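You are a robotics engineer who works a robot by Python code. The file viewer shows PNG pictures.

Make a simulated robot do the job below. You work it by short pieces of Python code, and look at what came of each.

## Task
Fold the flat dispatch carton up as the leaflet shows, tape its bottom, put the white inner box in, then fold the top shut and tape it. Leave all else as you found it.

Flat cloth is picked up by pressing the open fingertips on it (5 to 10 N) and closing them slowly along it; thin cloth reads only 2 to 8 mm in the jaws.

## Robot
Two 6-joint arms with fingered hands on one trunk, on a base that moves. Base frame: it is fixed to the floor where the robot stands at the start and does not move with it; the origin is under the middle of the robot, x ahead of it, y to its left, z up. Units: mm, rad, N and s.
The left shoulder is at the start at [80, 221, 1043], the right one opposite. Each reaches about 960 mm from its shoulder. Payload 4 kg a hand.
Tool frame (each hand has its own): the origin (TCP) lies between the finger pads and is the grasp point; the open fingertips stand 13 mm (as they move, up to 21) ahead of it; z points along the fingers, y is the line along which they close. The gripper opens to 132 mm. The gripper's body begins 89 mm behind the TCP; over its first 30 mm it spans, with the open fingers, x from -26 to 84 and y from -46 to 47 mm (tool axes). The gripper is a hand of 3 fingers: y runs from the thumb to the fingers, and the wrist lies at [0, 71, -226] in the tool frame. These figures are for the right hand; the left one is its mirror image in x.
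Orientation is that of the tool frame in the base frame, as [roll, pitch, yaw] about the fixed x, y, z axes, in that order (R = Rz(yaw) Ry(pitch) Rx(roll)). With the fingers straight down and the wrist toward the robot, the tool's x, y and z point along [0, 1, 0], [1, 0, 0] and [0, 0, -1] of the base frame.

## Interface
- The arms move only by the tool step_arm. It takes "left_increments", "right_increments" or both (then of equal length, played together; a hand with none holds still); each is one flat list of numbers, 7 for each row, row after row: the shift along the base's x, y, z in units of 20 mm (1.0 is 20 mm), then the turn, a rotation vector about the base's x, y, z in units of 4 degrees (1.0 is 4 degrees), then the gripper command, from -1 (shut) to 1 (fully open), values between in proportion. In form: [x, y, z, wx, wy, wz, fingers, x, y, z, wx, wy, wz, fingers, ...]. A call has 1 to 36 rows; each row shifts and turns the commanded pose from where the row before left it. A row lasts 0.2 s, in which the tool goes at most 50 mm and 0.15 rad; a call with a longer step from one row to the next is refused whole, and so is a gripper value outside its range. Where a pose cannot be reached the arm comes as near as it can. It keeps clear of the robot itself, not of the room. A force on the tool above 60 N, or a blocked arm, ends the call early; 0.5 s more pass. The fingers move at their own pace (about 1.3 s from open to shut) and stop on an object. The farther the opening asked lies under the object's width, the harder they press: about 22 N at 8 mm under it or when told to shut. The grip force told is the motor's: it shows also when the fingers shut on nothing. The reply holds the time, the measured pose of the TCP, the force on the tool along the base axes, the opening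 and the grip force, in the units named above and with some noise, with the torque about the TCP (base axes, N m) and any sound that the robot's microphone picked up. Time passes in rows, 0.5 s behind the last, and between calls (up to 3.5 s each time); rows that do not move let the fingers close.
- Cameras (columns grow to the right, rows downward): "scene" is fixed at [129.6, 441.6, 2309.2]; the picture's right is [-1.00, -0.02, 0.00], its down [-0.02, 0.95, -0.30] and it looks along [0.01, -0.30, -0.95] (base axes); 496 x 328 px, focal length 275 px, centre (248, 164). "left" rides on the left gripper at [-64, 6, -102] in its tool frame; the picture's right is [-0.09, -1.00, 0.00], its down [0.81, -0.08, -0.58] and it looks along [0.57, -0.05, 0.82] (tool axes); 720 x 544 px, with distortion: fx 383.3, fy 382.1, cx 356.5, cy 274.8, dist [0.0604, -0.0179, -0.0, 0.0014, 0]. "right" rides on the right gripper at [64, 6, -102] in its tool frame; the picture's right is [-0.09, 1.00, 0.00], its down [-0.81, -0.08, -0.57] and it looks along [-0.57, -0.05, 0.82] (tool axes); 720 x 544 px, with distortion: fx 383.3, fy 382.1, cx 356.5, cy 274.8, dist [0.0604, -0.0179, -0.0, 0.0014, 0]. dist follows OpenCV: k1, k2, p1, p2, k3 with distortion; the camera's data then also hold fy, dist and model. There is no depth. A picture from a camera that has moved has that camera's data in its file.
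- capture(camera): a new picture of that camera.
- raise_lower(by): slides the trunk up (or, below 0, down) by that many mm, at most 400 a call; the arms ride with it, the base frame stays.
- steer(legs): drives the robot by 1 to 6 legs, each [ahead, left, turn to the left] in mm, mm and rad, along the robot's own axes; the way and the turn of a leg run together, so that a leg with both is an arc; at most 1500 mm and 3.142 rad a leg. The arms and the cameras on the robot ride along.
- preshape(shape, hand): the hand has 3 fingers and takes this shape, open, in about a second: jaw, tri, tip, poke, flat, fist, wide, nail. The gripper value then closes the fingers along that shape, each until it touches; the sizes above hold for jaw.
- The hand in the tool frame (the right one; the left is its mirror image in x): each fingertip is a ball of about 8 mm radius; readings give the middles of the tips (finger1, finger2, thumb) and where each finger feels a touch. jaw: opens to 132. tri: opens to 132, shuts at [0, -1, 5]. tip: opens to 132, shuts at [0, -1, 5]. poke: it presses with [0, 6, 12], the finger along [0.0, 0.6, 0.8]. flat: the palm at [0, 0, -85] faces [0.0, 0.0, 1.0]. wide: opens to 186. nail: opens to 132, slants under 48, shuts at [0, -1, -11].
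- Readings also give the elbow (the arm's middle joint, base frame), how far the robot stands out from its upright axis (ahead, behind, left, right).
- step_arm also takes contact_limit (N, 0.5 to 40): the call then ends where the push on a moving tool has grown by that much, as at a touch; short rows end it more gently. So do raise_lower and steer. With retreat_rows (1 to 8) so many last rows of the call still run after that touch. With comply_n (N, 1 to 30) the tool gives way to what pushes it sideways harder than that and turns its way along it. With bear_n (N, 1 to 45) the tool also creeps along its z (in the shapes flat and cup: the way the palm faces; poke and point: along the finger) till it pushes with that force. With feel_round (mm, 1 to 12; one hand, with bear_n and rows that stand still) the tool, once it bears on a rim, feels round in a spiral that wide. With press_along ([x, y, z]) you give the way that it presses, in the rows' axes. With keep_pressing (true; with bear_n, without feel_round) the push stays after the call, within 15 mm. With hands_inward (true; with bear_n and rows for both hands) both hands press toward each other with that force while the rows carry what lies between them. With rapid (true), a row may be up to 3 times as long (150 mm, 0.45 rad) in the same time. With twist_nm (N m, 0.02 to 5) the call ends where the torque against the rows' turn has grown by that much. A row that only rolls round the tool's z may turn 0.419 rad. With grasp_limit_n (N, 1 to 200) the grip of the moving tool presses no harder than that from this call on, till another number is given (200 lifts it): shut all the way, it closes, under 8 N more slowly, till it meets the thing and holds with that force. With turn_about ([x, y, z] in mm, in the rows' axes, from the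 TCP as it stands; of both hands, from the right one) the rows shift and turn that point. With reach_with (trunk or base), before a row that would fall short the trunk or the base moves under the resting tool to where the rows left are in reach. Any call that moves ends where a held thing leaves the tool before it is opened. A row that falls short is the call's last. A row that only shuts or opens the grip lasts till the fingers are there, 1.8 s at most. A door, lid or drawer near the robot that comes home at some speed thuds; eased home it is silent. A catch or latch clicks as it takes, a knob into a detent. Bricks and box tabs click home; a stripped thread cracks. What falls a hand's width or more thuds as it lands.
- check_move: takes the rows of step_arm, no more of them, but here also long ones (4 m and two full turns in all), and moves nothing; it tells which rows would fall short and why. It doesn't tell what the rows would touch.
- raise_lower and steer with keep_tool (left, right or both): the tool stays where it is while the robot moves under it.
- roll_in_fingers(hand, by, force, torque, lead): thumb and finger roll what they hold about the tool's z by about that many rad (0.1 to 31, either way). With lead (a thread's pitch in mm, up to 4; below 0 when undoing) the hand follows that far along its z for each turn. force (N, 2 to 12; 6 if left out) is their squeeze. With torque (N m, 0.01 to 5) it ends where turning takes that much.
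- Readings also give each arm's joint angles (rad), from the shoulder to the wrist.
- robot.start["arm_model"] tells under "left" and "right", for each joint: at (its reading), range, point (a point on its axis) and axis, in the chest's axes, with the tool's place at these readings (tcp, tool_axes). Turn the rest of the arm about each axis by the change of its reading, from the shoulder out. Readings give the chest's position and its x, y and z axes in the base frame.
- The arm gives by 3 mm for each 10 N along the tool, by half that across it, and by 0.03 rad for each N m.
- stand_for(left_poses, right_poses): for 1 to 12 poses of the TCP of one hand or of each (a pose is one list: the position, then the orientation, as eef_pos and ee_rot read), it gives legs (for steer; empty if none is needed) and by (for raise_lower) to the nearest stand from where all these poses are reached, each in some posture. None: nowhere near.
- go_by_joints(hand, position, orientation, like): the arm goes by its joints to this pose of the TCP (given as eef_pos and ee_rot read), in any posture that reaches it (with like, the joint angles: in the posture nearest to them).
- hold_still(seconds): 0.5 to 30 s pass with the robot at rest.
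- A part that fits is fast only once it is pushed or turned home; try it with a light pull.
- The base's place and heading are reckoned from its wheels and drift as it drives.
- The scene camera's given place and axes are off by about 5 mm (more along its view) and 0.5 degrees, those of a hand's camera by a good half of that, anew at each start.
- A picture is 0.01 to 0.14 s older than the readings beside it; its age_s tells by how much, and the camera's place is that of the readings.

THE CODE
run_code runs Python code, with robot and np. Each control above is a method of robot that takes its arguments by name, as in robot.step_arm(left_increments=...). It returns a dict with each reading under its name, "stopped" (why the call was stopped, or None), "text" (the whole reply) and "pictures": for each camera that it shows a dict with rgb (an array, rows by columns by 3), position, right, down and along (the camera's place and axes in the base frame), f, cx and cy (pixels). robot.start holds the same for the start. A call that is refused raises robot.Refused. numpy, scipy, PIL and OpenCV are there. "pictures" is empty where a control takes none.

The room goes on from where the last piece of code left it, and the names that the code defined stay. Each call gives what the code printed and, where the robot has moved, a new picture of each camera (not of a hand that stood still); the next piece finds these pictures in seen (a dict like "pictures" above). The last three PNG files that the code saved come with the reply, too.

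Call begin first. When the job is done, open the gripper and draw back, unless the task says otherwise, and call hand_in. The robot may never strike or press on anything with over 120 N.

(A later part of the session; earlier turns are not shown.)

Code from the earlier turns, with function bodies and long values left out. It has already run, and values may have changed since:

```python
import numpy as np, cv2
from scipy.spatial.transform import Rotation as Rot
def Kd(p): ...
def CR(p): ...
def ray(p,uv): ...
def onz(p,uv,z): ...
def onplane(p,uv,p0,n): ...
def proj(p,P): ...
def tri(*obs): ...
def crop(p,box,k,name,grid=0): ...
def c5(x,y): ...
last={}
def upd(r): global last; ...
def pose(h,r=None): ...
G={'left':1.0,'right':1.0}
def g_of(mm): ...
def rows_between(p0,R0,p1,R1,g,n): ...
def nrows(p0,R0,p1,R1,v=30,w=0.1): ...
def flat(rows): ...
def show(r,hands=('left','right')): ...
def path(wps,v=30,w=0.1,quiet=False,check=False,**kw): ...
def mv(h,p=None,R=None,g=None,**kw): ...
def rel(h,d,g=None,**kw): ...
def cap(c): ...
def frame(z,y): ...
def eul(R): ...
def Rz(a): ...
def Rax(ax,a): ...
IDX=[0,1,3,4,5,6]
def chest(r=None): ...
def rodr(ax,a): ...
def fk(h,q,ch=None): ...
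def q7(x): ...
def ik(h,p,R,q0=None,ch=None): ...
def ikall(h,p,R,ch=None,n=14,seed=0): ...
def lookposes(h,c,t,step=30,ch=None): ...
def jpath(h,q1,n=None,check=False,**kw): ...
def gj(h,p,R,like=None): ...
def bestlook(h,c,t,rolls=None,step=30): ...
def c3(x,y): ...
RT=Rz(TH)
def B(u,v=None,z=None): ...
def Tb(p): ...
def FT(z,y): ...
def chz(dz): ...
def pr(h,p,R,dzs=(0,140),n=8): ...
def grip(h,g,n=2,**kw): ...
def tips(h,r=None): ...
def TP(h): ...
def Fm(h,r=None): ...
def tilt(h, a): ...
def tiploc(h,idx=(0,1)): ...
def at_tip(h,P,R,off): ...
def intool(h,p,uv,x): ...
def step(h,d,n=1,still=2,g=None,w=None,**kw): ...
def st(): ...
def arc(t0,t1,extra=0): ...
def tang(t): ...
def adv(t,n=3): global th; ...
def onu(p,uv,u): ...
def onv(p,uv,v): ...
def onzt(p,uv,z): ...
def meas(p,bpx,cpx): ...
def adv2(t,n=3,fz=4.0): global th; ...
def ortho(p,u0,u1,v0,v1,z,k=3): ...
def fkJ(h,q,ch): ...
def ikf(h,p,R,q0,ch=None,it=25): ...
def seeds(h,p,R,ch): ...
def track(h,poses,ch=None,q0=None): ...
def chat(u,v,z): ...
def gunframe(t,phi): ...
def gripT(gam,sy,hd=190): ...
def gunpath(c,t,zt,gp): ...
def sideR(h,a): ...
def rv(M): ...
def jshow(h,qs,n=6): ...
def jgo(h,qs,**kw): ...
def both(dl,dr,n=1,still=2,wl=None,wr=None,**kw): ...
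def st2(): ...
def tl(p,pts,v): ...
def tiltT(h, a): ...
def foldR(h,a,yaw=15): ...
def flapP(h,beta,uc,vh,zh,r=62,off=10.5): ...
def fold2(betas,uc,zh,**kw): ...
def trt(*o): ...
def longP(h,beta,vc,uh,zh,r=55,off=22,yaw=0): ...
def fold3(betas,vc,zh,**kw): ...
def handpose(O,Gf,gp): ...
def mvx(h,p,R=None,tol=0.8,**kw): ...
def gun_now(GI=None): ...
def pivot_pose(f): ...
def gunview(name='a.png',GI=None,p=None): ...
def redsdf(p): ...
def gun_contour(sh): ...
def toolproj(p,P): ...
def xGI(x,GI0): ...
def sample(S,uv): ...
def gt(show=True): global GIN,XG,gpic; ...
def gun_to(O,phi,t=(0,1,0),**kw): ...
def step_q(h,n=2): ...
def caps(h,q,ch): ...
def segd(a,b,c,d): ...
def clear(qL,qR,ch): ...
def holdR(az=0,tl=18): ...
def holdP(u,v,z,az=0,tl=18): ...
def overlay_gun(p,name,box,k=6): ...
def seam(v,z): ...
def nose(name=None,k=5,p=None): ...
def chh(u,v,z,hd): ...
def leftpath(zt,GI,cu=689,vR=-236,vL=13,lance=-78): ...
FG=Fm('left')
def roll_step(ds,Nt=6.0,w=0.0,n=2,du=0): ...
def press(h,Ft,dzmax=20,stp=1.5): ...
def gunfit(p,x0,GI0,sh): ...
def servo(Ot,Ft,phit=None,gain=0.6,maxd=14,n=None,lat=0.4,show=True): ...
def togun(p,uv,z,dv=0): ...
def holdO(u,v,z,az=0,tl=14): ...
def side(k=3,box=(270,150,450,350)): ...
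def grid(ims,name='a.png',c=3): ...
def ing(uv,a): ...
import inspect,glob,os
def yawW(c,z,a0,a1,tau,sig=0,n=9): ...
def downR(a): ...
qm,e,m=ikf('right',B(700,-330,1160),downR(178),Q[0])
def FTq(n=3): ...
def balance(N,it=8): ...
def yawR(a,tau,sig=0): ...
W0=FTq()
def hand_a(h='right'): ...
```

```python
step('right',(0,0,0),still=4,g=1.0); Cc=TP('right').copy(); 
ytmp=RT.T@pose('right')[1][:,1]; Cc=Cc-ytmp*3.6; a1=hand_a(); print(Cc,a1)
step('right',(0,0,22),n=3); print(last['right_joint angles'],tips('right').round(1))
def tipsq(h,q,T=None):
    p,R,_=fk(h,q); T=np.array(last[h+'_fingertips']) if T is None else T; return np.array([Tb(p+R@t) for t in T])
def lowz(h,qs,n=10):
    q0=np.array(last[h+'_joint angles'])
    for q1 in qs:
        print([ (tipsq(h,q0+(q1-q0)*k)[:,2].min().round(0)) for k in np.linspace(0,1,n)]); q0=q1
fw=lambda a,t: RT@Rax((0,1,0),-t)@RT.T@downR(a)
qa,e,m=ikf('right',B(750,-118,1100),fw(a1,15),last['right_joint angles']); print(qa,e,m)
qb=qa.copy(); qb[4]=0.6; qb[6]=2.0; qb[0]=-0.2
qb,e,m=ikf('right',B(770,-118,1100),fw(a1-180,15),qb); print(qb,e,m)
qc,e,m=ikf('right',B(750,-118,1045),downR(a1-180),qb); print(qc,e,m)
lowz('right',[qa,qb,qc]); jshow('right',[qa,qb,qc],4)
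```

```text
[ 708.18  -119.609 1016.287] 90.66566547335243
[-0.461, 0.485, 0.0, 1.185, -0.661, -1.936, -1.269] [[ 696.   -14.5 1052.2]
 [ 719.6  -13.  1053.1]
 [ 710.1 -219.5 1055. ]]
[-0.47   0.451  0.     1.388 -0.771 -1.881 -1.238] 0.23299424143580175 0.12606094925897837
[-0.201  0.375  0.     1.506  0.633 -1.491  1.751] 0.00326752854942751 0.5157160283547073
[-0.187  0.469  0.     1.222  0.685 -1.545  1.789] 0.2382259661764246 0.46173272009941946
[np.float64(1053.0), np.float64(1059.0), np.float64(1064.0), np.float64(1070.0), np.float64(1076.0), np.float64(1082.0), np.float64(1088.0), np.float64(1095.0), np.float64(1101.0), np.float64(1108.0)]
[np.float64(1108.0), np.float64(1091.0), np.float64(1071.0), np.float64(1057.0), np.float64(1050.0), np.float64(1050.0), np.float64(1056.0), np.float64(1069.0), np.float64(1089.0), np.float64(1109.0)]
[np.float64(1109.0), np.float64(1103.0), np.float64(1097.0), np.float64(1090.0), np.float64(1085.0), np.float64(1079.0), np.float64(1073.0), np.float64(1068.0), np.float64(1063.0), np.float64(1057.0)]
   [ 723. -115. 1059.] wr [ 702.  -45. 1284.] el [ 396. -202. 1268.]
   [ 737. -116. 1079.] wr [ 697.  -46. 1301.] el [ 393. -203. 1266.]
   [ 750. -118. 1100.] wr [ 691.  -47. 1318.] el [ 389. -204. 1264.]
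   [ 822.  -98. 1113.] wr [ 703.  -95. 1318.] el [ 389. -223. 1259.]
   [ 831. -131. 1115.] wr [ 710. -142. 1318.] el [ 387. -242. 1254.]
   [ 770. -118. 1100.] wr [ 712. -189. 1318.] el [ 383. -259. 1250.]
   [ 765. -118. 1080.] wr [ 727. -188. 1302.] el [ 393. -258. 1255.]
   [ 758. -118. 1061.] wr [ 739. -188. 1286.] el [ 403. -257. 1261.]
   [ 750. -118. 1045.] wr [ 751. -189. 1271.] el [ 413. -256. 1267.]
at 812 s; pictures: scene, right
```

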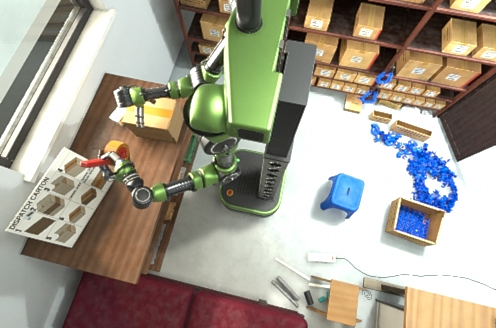

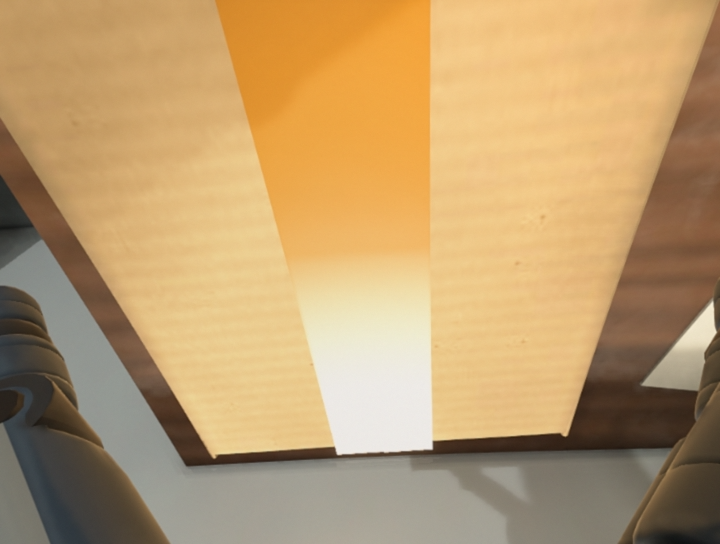

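```python
qa,e,m=ikf('right',B(750,-118,1115),fw(a1,17),qa); qb,e,m=ikf('right',B(770,-118,1115),fw(a1-180,17),qb)
jgo('right',[qa,qb,qc])
def straddle(c,a,ztop,R=None):
    global W0
    R=downR(a) if R is None else R
    mvx('right',B(c[0],c[1],ztop+8),R); step_q('right',2); W0=FTq()
    y=np.array([np.cos(np.radians(a)),np.sin(np.radians(a)),0])
    for k in range(16):
        step('right',(0,0,-3.0),still=2); W=FTq(1)-W0; T=last.get('right_touch') or [None]*3
        f=T[0] is not None or T[1] is not None; t=T[2] is not None
        if f or t: print(TP('right').round(1),W.round(1),T)
        if f and t: break
        if f: step('right',y*2,still=1)
        if t: step('right',-y*2,still=1)
        if TP('right')[2]<ztop-23 or W[2]>5: break
    print('end',TP('right').round(1),last.get('right_touch'))
straddle((Cc[0]+40,Cc[1]),a1-180,1027)
```

```text
right at [ 749.571 -117.845 1043.4  ] [-0.187, 0.459, 0.0, 1.243, 0.686, -1.55, 1.798]
[ 746.3 -119.  1008. ] [ 0.4  1.2  1.7  0.1 -0.   0. ] [None, [-11.4, 90.1, -19.1], [0.9, -87.8, -19.3]]
end [ 746.3 -119.  1008. ] [None, [-11.4, 90.1, -19.1], [0.9, -87.8, -19.3]]
at 836 s; pictures: scene, right
```

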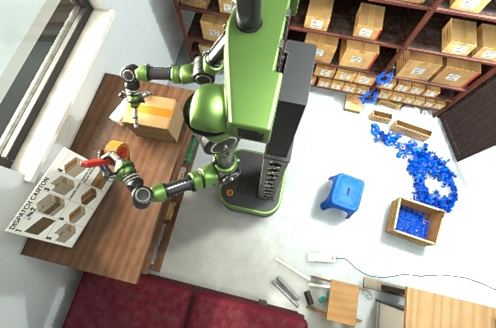

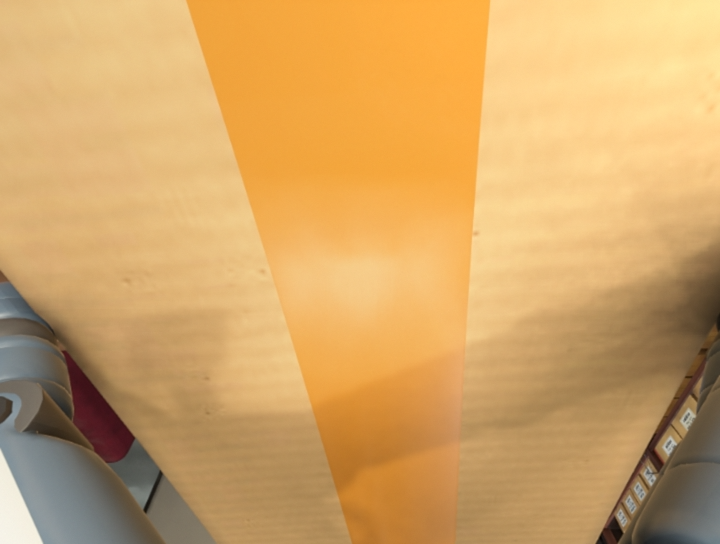

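```python
def edgepinch():
    step('right',(0,0,7.5),n=2,still=1); step('right',(0,0,0),still=6,g=0.7,grasp_limit_n=6)
    print('pinch',TP('right').round(1),last['right_opening'],(FTq(2)-W0).round(2),last.get('right_touch'))
def turn(c,ang,dc=(0,0),chunks=3):
    c=np.array([c[0],c[1],0.])
    for k in range(chunks):
        P=TP('right'); c[2]=P[2]; d=np.array([dc[0],dc[1],0.])/chunks
        Pn=c+d+Rz(ang/chunks)@(P-c); c=c+d
        step('right',Pn-P,n=max(3,int(abs(ang/chunks)/2.5)),still=2,w=(0,0,ang/chunks))
        print(round(hand_a(),1),TP('right').round(1),(FTq(2)-W0).round(2),last.get('right_touch'),last['right_opening'],last['right_joint angles'])
        if last['right_opening']<170: break
    return c
edgepinch()
Cc=turn(Cc,-66,(-12,-35))
```

```text
pinch [ 746.7 -119.8 1015.6] 178.0 [ 0.99  0.41  3.   -0.02  0.05 -0.01] [[10.6, 89.3, -10.8], [-12.0, 90.0, -11.5], [-0.5, -88.2, -10.3]]
-111.1 [ 739.2 -145.9 1016.4] [-0.35  0.69  2.25  0.03  0.01  0.14] [[10.9, 88.0, -11.4], [-12.2, 88.8, -11.0], [-0.1, -88.8, -11.5]] 176.1 [-0.157, 0.34, 0.0, 1.34, 0.607, -1.321, 2.066]
-133.5 [ 727.7 -168.7 1016. ] [ 0.5   0.77  3.3   0.04 -0.01  0.16] [[10.9, 87.7, -10.9], [-12.2, 89.2, -11.5], [0.2, -89.0, -11.0]] 176.1 [-0.152, 0.241, 0.0, 1.482, 0.44, -1.169, 2.429]
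-155.4 [ 712.5 -188.9 1016.1] [ 0.66  0.49  2.9   0.04 -0.04  0.18] [[11.7, 87.7, -9.8], [-11.5, 89.2, -11.4], [0.0, -89.1, -9.4]] 177.9 [-0.169, 0.154, 0.0, 1.599, 0.182, -1.068, 2.859]
at 848 s; pictures: scene, right
```

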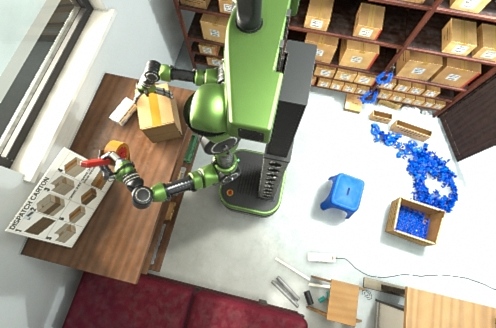

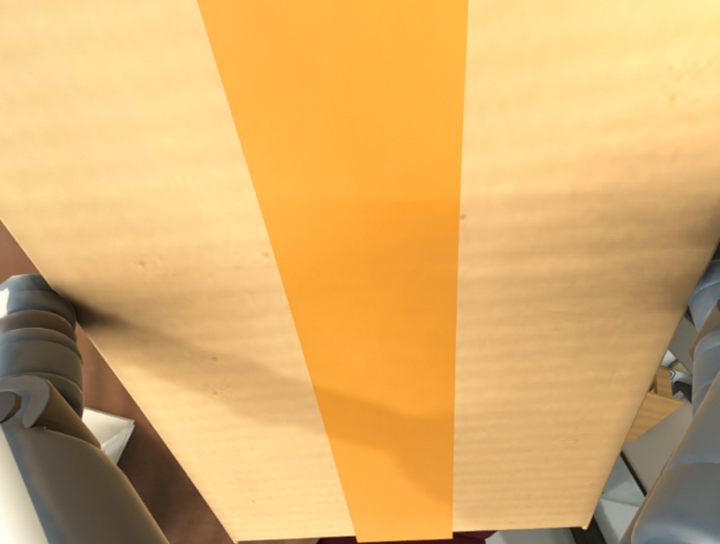

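```python
Cc=turn(Cc,-5,(0,0),1); a2=hand_a()
step('right',(0,0,0),still=4,g=1.0); step('right',(0,0,45),n=4)
a3=a2+360; xl=np.array([np.cos(np.radians(a3-90)),np.sin(np.radians(a3-90))]); c3_=Cc[:2]+xl*60; print(Cc,a3,c3_)
qd,e,m=ikf('right',B(*c3_,1080),downR(a3),[-.4,.2,0,1.6,-.3,-1.1,-2.8]); print(qd,e,m)
qe,e,m=ikf('right',B(*c3_,1008),downR(a3),qd); print(qe,e,m)
lowz('right',[qb,qa,qd],6)
```

```text
-160.3 [ 708.2 -189.2 1017.4] [ 0.36  0.48  3.15  0.05 -0.05  0.18] [[11.0, 88.3, -10.0], [-11.7, 89.0, -9.3], [-0.2, -88.0, -9.7]] 174.5 [-0.182, 0.145, 0.0, 1.609, 0.112, -1.059, 2.967]
[ 696.18  -154.609 1016.2  ] 199.70983076917003 [675.945 -98.124]
[-0.405  0.167  0.     1.763 -0.048 -1.233 -3.071] 0.27570611226015285 -0.06896111957694595
[-0.405  0.139  0.     1.586 -0.052 -1.029 -3.06 ] 0.07055975274969586 -0.05838948472744443
[np.float64(1075.0), np.float64(1079.0), np.float64(1086.0), np.float64(1096.0), np.float64(1110.0), np.float64(1124.0)]
[np.float64(1124.0), np.float64(1088.0), np.float64(1068.0), np.float64(1069.0), np.float64(1090.0), np.float64(1122.0)]
[np.float64(1122.0), np.float64(1101.0), np.float64(1084.0), np.float64(1076.0), np.float64(1079.0), np.float64(1092.0)]
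at 853 s; pictures: scene, right
```

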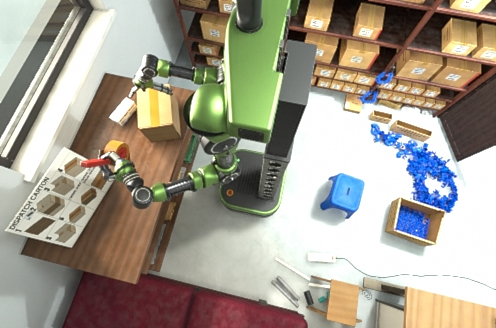

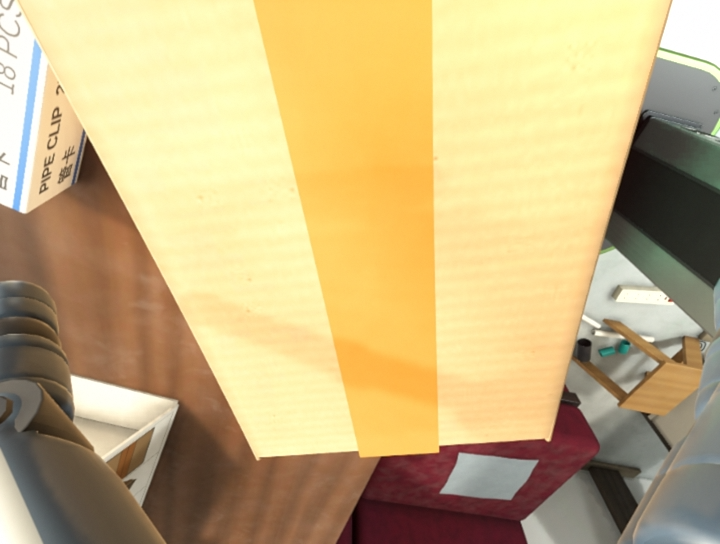

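```python
c3_=Cc[:2]+xl*88; a3=198.0
qd,e,m=ikf('right',B(*c3_,1075),downR(a3),qd); print(qd,e,m)
if jgo('right',[qb,qa,qd]):
    straddle(c3_,a3,1027)
```

```text
[-0.474  0.172  0.     1.741 -0.114 -1.224 -2.972] 0.0029023232923096 0.02988649178959557
right at [ 667.241  -71.886 1075.9  ] [-0.476, 0.168, 0.0, 1.751, -0.117, -1.23, -2.974]
[ 666.4  -72.8 1010. ] [-0.9 -0.5  1.7 -0.1  0.1 -0. ] [None, [-12.7, 91.7, -15.9], None]
[ 665.   -72.9 1006.7] [ 0.8  0.3  1.7  0.  -0.   0. ] [[11.3, 87.9, -19.9], [-11.3, 90.0, -20.5], [-0.3, -87.8, -20.3]]
end [ 665.   -72.9 1006.7] [[11.3, 87.9, -19.9], [-11.3, 90.0, -20.5], [-0.3, -87.8, -20.3]]
at 888 s; pictures: scene, right
```

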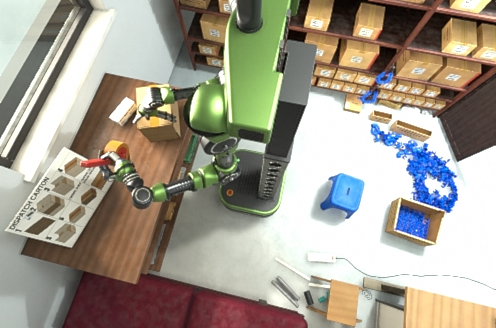

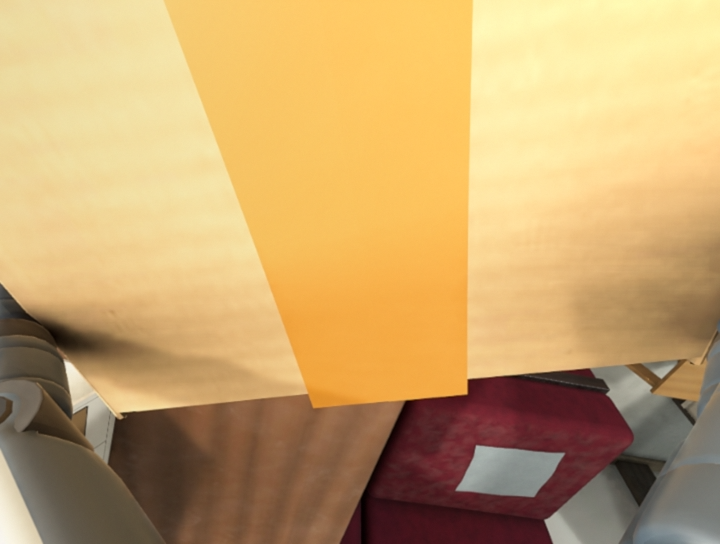

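```python
edgepinch()
Cc=turn(Cc,-(hand_a()%360-180),(684-Cc[0],-118-Cc[1]),2)
step('right',(0,0,0),still=4,g=1.0); print(TP('right')); step('right',(0,-60,70),n=5)
p=cap('right'); ortho(p,560,820,-280,60,1027,3).save('a.png')
```

```text
pinch [ 665.2  -73.  1012.9] 179.4 [ 0.32  0.1   3.05 -0.02  0.   -0.  ] [[10.7, 88.2, -13.5], [-12.2, 90.2, -13.3], [0.6, -87.7, -13.9]]
-170.7 [ 671.1  -51.3 1014. ] [-0.92 -1.08  3.05  0.   -0.04 -0.03] [[11.7, 89.6, -14.3], [-12.4, 90.0, -14.1], [0.5, -88.8, -12.8]] 179.5 [-0.536, 0.188, 0.0, 1.543, -0.281, -1.082, -2.709]
-179.7 [ 678.8  -30.6 1013.5] [-0.04  0.13  2.25 -0.01 -0.02  0.01] [[11.5, 87.9, -12.8], [-12.2, 88.8, -12.7], [0.1, -89.1, -12.6]] 182.1 [-0.583, 0.248, 0.0, 1.464, -0.405, -1.133, -2.491]
[ 678.397  -31.075 1013.4  ]
at 898 s; pictures: scene, right, a.png
```

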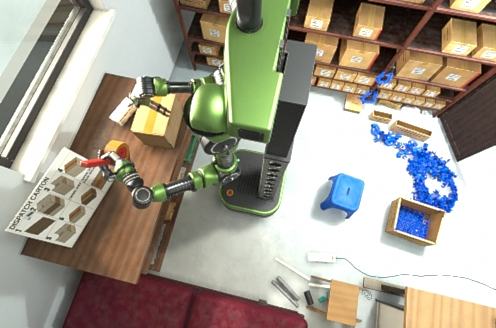

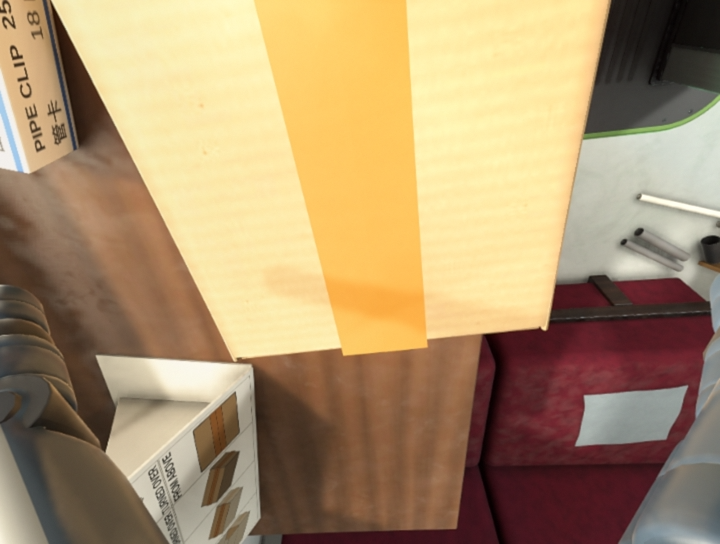

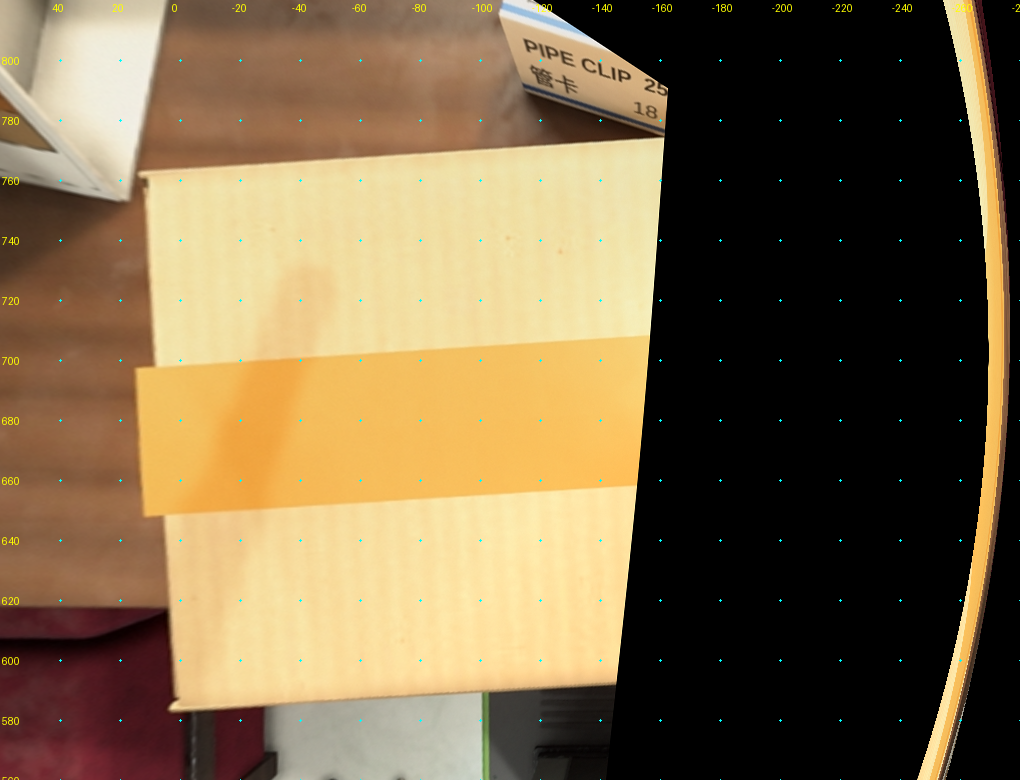

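```python
r=upd(robot.preshape(shape='jaw',hand='right')); G['right']=1.0
step('right',(0,0,30),n=3,grasp_limit_n=200)
qpark=np.array([0.40,-0.15,0,2.05,1.222,-1.40,0.609])
qm2=qm.copy()
lowz('right',[qm2,qpark],6)
jgo('right',[qm2,qpark])
r=upd(robot.raise_lower(by=-97)); print(r['chest position']); st()
def seam(v,z): return np.array([675.0-0.0635*(v-13),v,z])
TD=np.array([-0.0635,1,0]); TD/=np.linalg.norm(TD)
O,Gf,phi=gt()
gun_to([O[0],O[1],1075],12,TD); gun_to(seam(40,1075),0,TD); gt(); gun_to(seam(-110,1062),0,TD); gt()
print(last['left_joint angles'],FG)
```

```text
[np.float64(1108.0), np.float64(1117.0), np.float64(1127.0), np.float64(1137.0), np.float64(1148.0), np.float64(1160.0)]
[np.float64(1160.0), np.float64(1158.0), np.float64(1171.0), np.float64(1186.0), np.float64(1195.0), np.float64(1194.0)]
right at [ 703.336 -315.222 1208.7  ] [0.408, -0.15, 0.0, 2.061, 1.222, -1.412, 0.616]
[114.5, -101.0, 1487.0]
R [ 713.154 -337.007 1111.083] [-0.007  1.02  -0.2  ] 131.9 | L [ 685.617  261.273 1162.568] [ 0.213  0.453 -4.4  ]
roller [680.  203.6 989.4] phi 24.0 lean 2.3 yaw -1.7 x [-0.5  1.3  9.6  2.8 -1.  -1.1] e 0.4 F [ 0.2  0.5 -4.4] T [0.23 0.04 0.03]
roller [ 675.    37.6 1073.1] phi 1.5 lean -0.5 yaw 4.4 x [ 0.2  1.9  7.8  5.1 -0.7 -1.2] e 0.6 F [ 0.1  0.3 -4.1] T [ 0.09  0.02 -0.03]
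roller [ 678.7 -113.9 1063.3] phi 0.9 lean 1.3 yaw 3.1 x [ 0.   0.7  6.8  4.7 -1.3 -1.5] e 1.0 F [-0.1 -0.  -3.9] T [0.11 0.03 0.01]
[-0.73, 0.052, 0.0, 2.267, -0.03, -0.923, 1.925] [ 0.027 -0.229 -4.11 ]
at 922 s; pictures: scene, right, left
```

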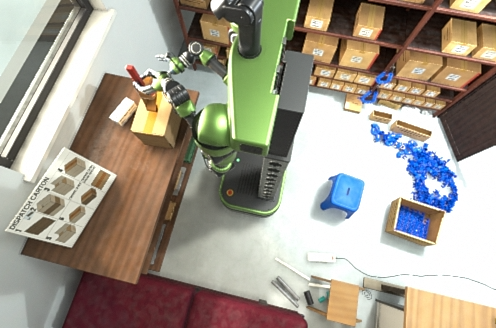

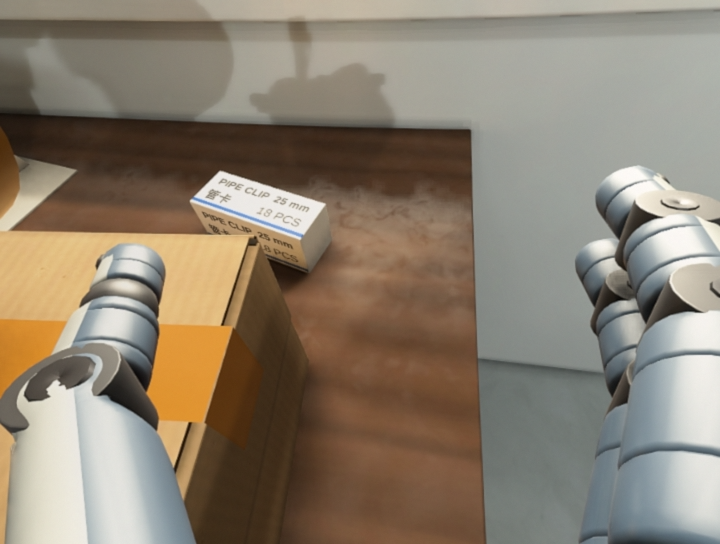

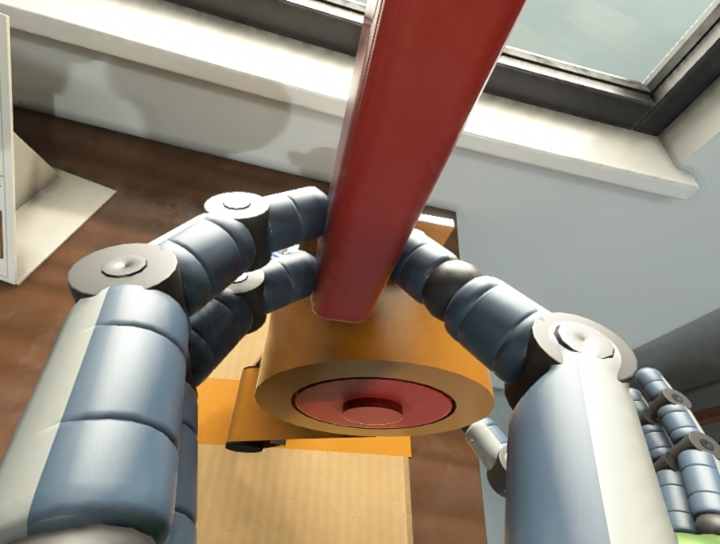

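```python
gun_to(seam(-112,1045),0,TD); gt(); a_=nose()
while Fm('left')[2]-FG[2]<1.0 and TP('left')[2]>1215:
    step('left',(0,0,-1.5),still=3)
gt(); b_=nose(); grid([a_,b_],c=2)
```

```text
roller [ 682.2 -112.1 1045.6] phi -0.3 lean 0.1 yaw 2.5 x [-1.1  0.4  7.2  3.1 -1.1 -1.5] e 0.4 F [ 0.1 -0.  -3.7] T [0.12 0.06 0.  ]
roller [ 682.7 -108.9 1044.8] phi -0.8 lean -0.0 yaw 2.7 x [-1.   0.4  7.6  3.  -1.1 -1.5] e 0.4 F [-0.3 -0.6 -1.6] T [ 0.12  0.07 -0.01]
at 925 s; pictures: scene, left, a.png
```

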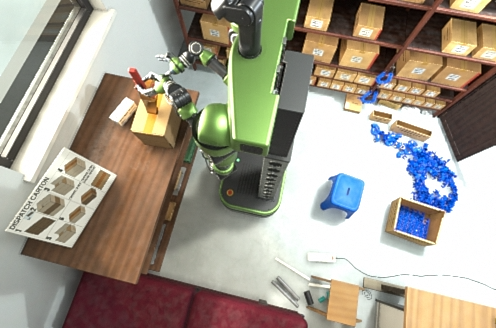

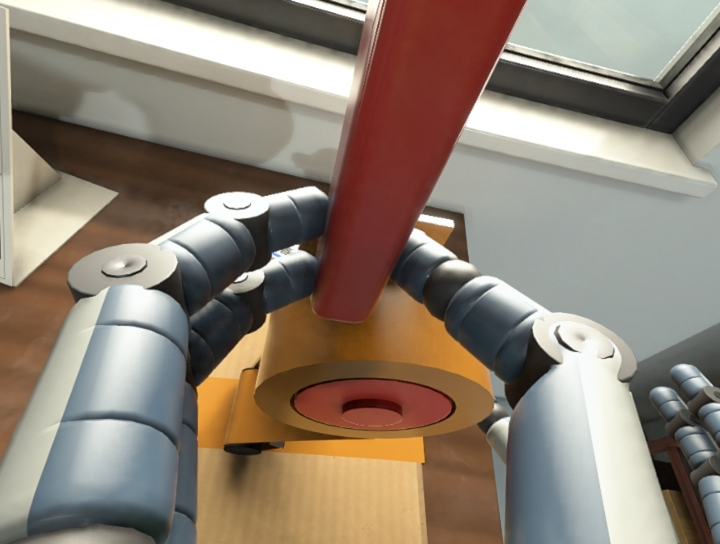

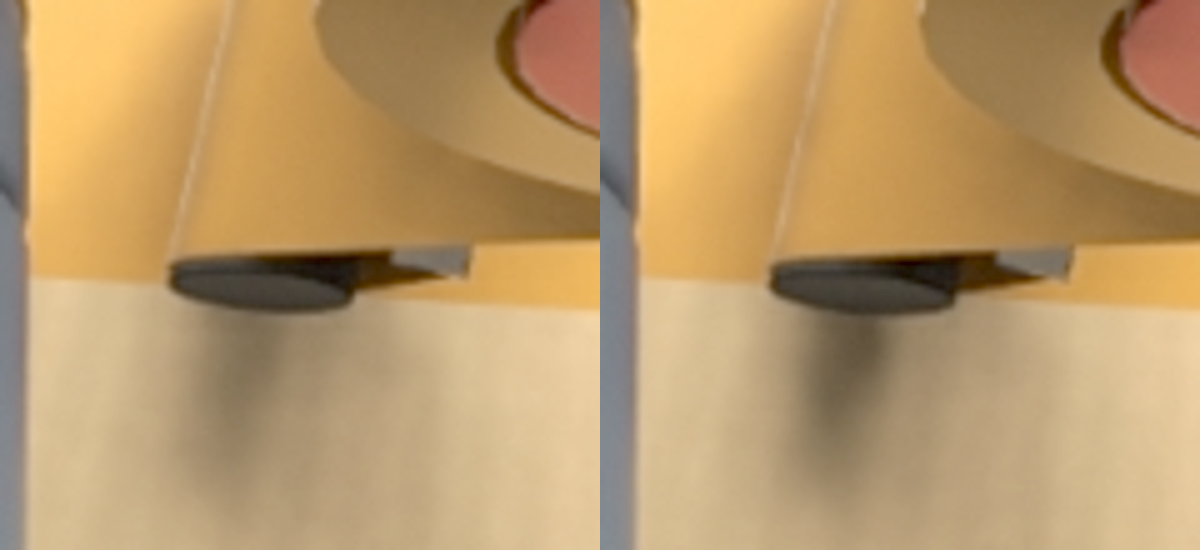

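```python
for k in range(6):
    if Fm('left')[2]-FG[2]>6: break
    step('left',(0,0,-0.9),still=3); print(Fm('left')-FG)
gt(); ims=[nose(k=3)]
for k in range(7):
    O,Gf=gun_now()
    if O[1]>-22: break
    O,Gf,phi=roll_step(15,6.5,du=float(np.clip(0.3*(seam(O[1],0)[0]-O[0]),-1,1)))
    if k%3==1: ims.append(nose(k=3))
ims.append(nose(k=3)); grid(ims,c=2)
```

```text
> heard: rip
[-0.032 -0.241  4.66 ]
[-0.106 -0.277  6.85 ]
roller [ 683.1 -105.2 1043.4] phi -2.3 lean -0.0 yaw 3.0 x [-0.7  0.4  8.9  2.6 -1.2 -1.4] e 0.5 F [-0.1 -0.5  2.7] T [ 0.25  0.03 -0.03]
  > heard: rip
roller [ 689.1  -92.3 1042. ] phi -1.5 lean -2.1 yaw 1.3 x [-2.4  2.4  8.   4.4 -1.6 -1.3] e 1.0 F [-0.1 -0.5  2.7] T [0.21 0.07 0.  ]
  > heard: rip
roller [ 685.6  -75.9 1041. ] phi -1.7 lean -1.9 yaw 1.5 x [-2.2  2.3  8.3  4.2 -1.4 -1.3] e 0.8 F [ 0.1 -0.1  2.9] T [0.23 0.01 0.  ]
roller [ 685.7  -65.3 1041.1] phi -1.2 lean -2.0 yaw 1.6 x [-2.1  2.4  7.9  4.6 -1.4 -1.4] e 0.9 F [ 0.  -0.5  1.5] T [0.19 0.03 0.  ]
  > heard: rip
roller [ 685.4  -48.8 1040.1] phi -1.3 lean -2.4 yaw 1.4 x [-2.3  2.8  7.9  5.3 -1.5 -1.3] e 1.4 F [ 0.  -0.2  1.4] T [ 0.22 -0.01  0.02]
  > heard: rip
roller [ 686.5  -32.9 1038.4] phi -1.5 lean -3.8 yaw 3.5 x [-0.2  4.3  7.9  8.4 -1.  -1.3] e 2.4 F [-0.2 -0.6  2.2] T [ 0.21 -0.04 -0.01]
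  > heard: rip
roller [ 676.4  -11.8 1042.3] phi -2.9 lean -2.1 yaw 6.3 x [ 2.5  2.8  9.3  5.1 -0.2 -0.5] e 1.7 F [ 0.2 -0.8  2.8] T [ 0.25  0.02 -0.03]
at 933 s; pictures: scene, left, a.png
```

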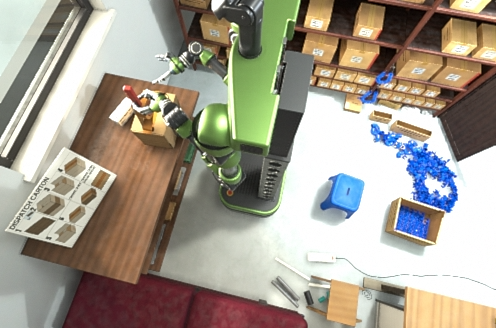

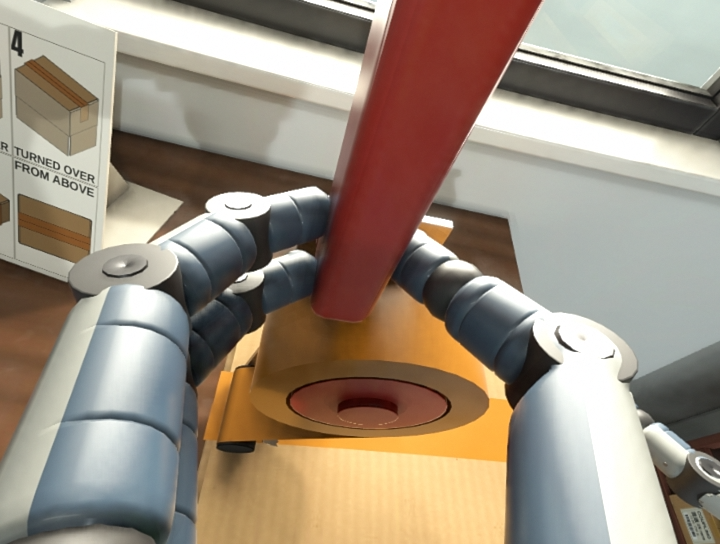

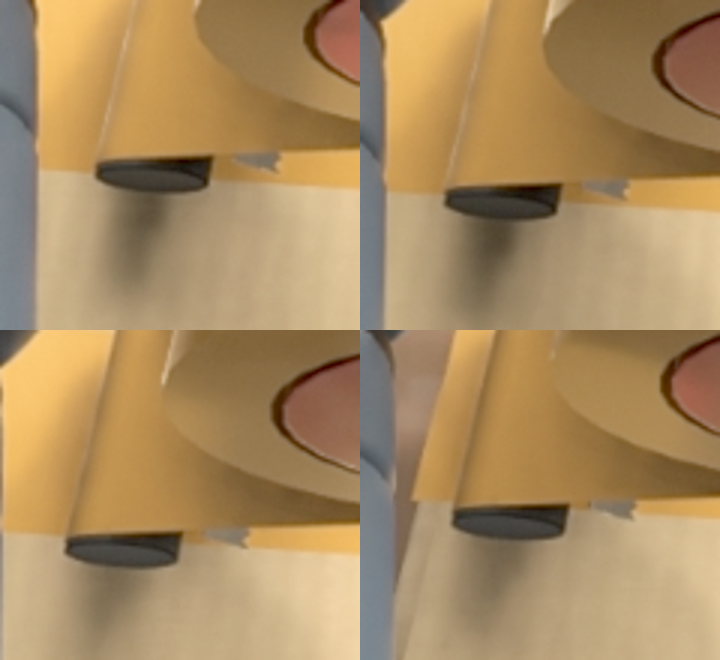

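```python
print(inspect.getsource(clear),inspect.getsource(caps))
ch=chest(); qL=np.array(last['left_joint angles'])
Wr=[(B(690,-250,1095),holdR(5,22)),(B(640,-200,1085),holdR(5,20)),(B(615,-100,1075),holdR(2,16)),holdO(612,-45,1058)]
cur=pose('right'); W=[]
for P in Wr:
    for f in np.linspace(0,1,4)[1:]:
        W.append((cur[0]+(P[0]-cur[0])*f,Rot.from_rotvec(Rot.from_matrix(P[1]@cur[1].T).as_rotvec()*f).as_matrix()@cur[1]))
    cur=P
m,Q=track('right',W,ch,last['right_joint angles'])
for P,q in zip(W,Q): print(Tb(P[0]).round(0),q[IDX].round(2),clear(qL,q,ch))
print(Tb(fk('left',qL)[2]).round(0) if False else [Tb(x).round(0) for x in fk('left',qL)[2][[3,5]]],TP('left'))
```

```text
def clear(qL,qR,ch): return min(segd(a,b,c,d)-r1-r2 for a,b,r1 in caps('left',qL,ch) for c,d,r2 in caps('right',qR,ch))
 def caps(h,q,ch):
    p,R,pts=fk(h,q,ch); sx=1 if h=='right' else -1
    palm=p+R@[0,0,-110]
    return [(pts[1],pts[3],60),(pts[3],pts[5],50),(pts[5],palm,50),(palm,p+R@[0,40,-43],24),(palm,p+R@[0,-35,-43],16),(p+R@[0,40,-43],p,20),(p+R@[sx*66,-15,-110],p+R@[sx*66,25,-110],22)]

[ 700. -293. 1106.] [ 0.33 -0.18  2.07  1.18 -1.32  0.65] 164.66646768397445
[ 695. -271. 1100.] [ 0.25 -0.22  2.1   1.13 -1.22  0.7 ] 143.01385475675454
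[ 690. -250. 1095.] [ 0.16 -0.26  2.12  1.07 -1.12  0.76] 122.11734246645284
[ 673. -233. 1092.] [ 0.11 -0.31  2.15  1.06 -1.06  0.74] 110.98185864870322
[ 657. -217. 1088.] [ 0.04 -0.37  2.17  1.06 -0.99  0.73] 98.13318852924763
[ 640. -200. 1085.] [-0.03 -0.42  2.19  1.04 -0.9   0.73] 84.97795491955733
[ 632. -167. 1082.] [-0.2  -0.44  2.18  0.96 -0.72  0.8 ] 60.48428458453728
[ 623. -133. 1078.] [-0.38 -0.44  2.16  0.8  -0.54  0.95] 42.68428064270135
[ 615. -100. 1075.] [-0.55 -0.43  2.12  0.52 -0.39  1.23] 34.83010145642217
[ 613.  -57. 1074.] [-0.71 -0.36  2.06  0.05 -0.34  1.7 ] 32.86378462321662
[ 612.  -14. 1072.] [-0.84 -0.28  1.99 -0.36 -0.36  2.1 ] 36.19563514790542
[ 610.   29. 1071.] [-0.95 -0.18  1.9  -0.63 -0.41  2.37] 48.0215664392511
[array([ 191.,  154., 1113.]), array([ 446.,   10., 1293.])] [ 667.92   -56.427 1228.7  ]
at 933 s; pictures: none, as the robot has not moved
```

```python
r=path({'right':[(B(670,-260,1095),holdR(3,20)),(B(622,-210,1085),holdR(0,18)),(B(611,-100,1073),holdR(0,15)),holdO(610,-45,1056)]},v=22)
print(tips('right').round(1),last['right_joint angles'])
if not r['stopped']:
    mvx('right',*holdO(610,-45,1041)); press('right',7)
gt(); grid([side(),side(box=(250,100,430,300))],c=2)
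```

```text
right pos [ 599.4  -94.4 1069. ] rot [-3.134 -1.328 -0.217] F [0.6, 0.2, -0.2] open 131.9 gf 0.1
  > right joints allow a turn about the tool's z of: [0.0, -0.873]
  > stops so far: 1
[[ 614.   -45.6 1080. ]
 [ 607.9  -44.8 1056.1]
 [ 610.4  103.  1067.9]] [-0.969, -0.194, 0.0, 1.908, -0.695, -0.421, 2.429]
right [[616.5, -43.2, 1058.4], [610.2, -42.8, 1034.5], [611.8, 105.1, 1044.0]] [0.343 0.857 7.5  ]
roller [ 673.5  -11.7 1042.6] phi -2.6 lean -1.2 yaw 4.6 x [ 0.9  1.9  9.2  4.4 -0.5 -0.9] e 0.9 F [-0.  -0.9  2.1] T [0.21 0.04 0.  ]
at 946 s; pictures: scene, right, a.png
```

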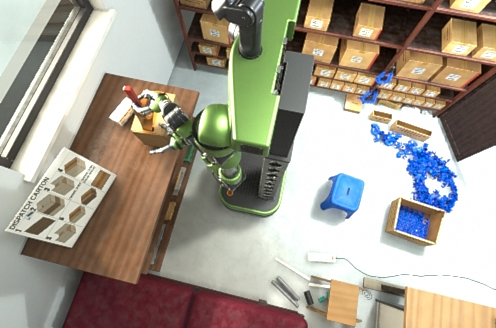

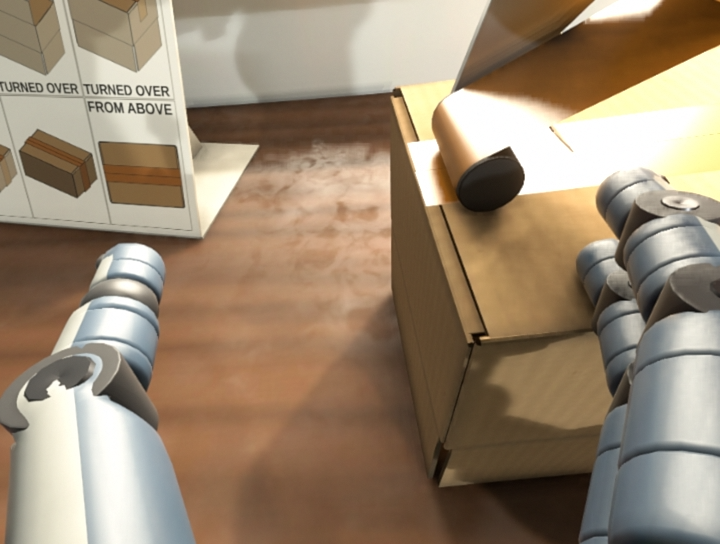

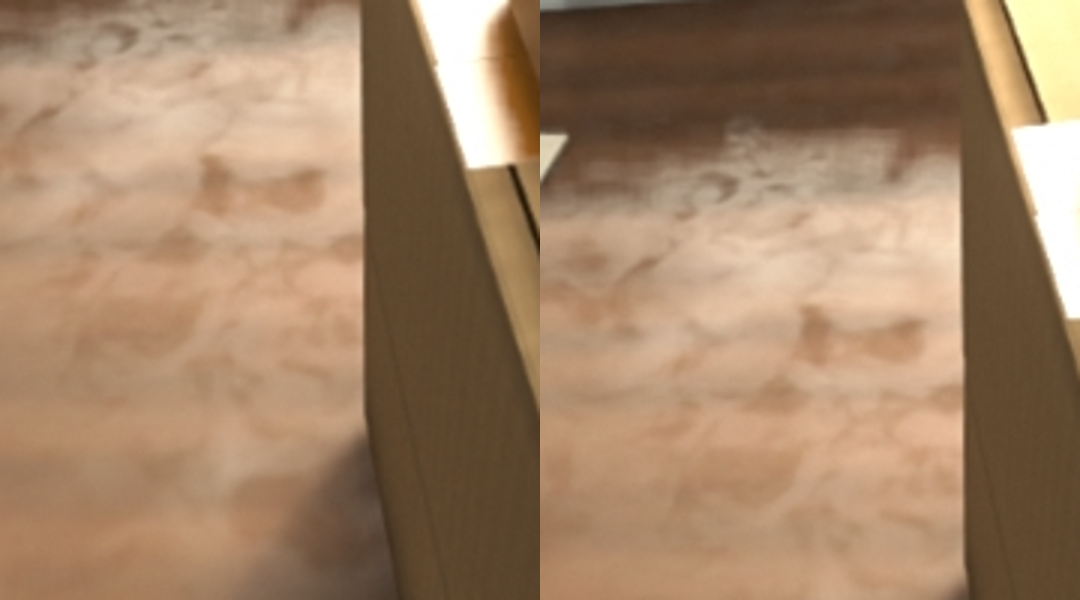

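```python
O,Gf,phi=roll_step(8,6.5)
step('left',(0,0,1.5),still=3); O,Gf,phi=gt()
Ot=seam(-3,1042)
ims=[]
for ph in (8,18,28,38,48,58):
    O,Gf,phi=servo(Ot,(0,0,2.2),ph)
    if ph in (28,58): ims.append(side(2,(330,60,600,330)))
print(last['left_joint angles'],Fm('right')); grid(ims,c=2)
```

```text
roller [ 675.5   -4.3 1042.7] phi -2.6 lean -1.4 yaw 5.2 x [ 1.6  2.1  9.2  4.6 -0.2 -0.8] e 1.2 F [-0.1 -0.5  2.8] T [ 0.2   0.04 -0.02]
roller [ 675.1   -3.1 1041.8] phi -2.2 lean -1.4 yaw 6.0 x [ 2.3  2.1  8.9  5.2 -0.1 -0.8] e 1.3 F [ 0.  -0.3  1.4] T [0.15 0.   0.01]
roller [ 675.9   -5.2 1041.9] phi 8.9 lean 0.1 yaw 0.8 x [-0.8  1.3  8.1  4.2 -0.6 -1.3] e 0.6 F [ 0.  0. -3.] T [ 0.14  0.06 -0.04]
roller [ 673.2    0.1 1043.2] phi 17.4 lean -0.8 yaw 3.0 x [-1.1  1.3  8.6  3.5 -0.7 -1.3] e 0.8 F [ 0.2  0.  -4. ] T [0.17 0.05 0.02]
roller [ 675.5   -3.5 1043.1] phi 28.4 lean -1.9 yaw 3.5 x [-1.4  1.   8.3  3.4 -0.9 -1. ] e 0.7 F [ 0.  -0.1 -3.6] T [0.19 0.04 0.02]
roller [ 675.8   -4.5 1041.8] phi 39.5 lean -2.6 yaw 3.6 x [-1.8  1.2  7.1  3.6 -0.7 -1.1] e 0.6 F [ 0.2 -0.  -2.4] T [0.11 0.01 0.04]
roller [ 677.7   -5.  1042.6] phi 48.5 lean -2.9 yaw 3.7 x [-2.   1.7  6.4  4.2 -0.8 -1.1] e 0.4 F [-0.2 -0.1 -2.1] T [ 0.09  0.02 -0.01]
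roller [ 677.7   -2.  1041.9] phi 58.0 lean -3.0 yaw 3.5 x [-1.9  1.4  6.3  4.7 -0.8 -1.3] e 0.6 F [-0.2 -0.1 -2.3] T [ 0.04 -0.02  0.01]
[0.3, -0.368, 0.0, 2.112, 2.04, -0.843, 0.918] [0.07  0.403 7.44 ]
at 960 s; pictures: scene, left, a.png
```

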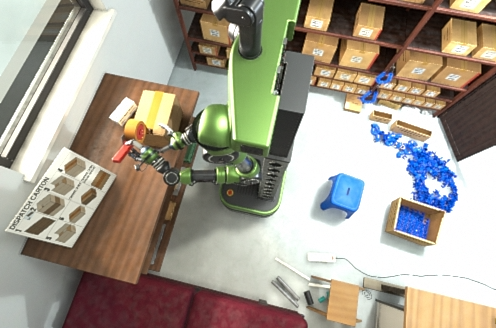

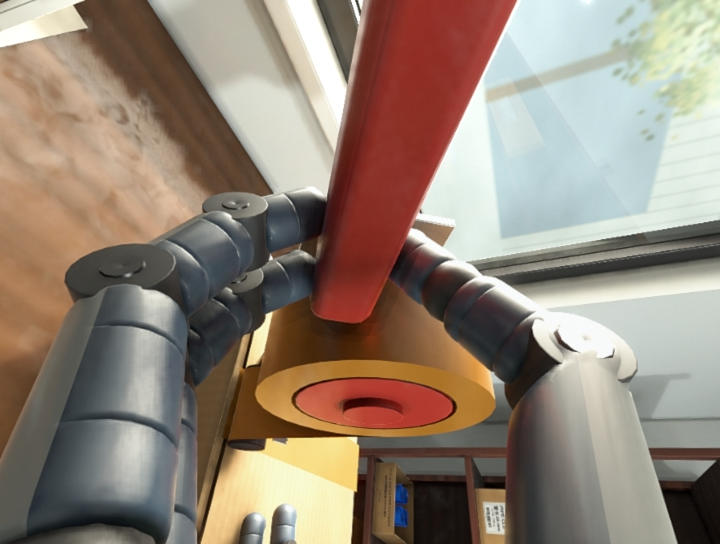

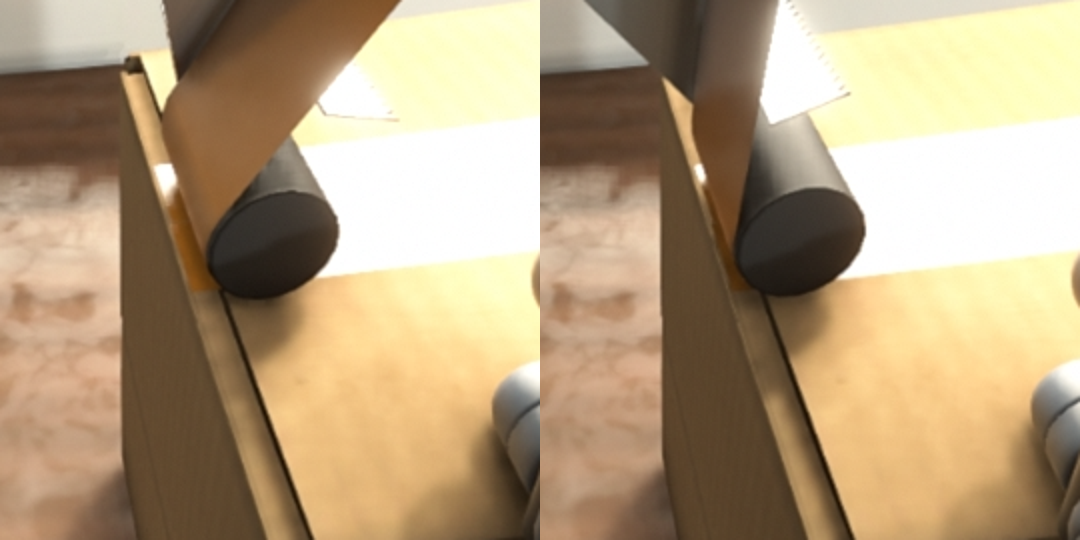

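```python
ims=[]
for ph in (68,77,85):
    O,Gf,phi=servo(Ot,(0,0,1.8),ph)
ims.append(side(2,(330,60,600,330))); print(last['left_joint angles'])
for vv,ph in ((6,88),(14,92)):
    O,Gf,phi=servo(seam(vv,1041),(0,0,1.2),ph)
ims.append(side(2,(330,60,600,330)))
print(last['left_joint angles'],Fm('right')); grid(ims,c=2)
```

```text
roller [ 675.6   -3.3 1041.8] phi 67.8 lean -3.1 yaw 3.4 x [-1.8  1.4  6.3  4.2 -0.6 -1.3] e 0.5 F [-0.   0.2 -2.6] T [ 0.08 -0.04  0.02]
roller [ 673.4   -3.4 1040.4] phi 77.2 lean -2.7 yaw 2.9 x [-1.5  0.6  6.3  3.4 -0.5 -1.5] e 0.6 F [ 0.1 -0.1 -2.7] T [0.07 0.02 0.01]
roller [ 675.6   -3.6 1039.2] phi 85.2 lean -3.5 yaw 3.5 x [-1.6  0.1  5.8  3.6 -0.4 -1.5] e 0.7 F [-0.   0.1 -2.5] T [ 0.06 -0.02  0.01]
[0.37, -0.326, 0.0, 1.721, 2.592, -1.033, 0.756]
roller [ 677.4    7.2 1038.2] phi 86.9 lean -4.4 yaw 4.4 x [-1.1  1.1  6.9  3.8 -0.5 -1.3] e 0.7 F [ 0.   0.3 -3. ] T [ 0.13  0.03 -0.02]
roller [ 676.1   16.6 1031.1] phi 90.2 lean -4.3 yaw 4.3 x [-0.7  1.8  8.5  3.3 -0.6 -1. ] e 0.6 F [ 0.2  0.3 -3.8] T [0.2  0.02 0.01]
[0.424, -0.278, 0.0, 1.578, 2.672, -1.121, 0.82] [-0.221  0.128  7.54 ]
at 968 s; pictures: scene, left, a.png
```

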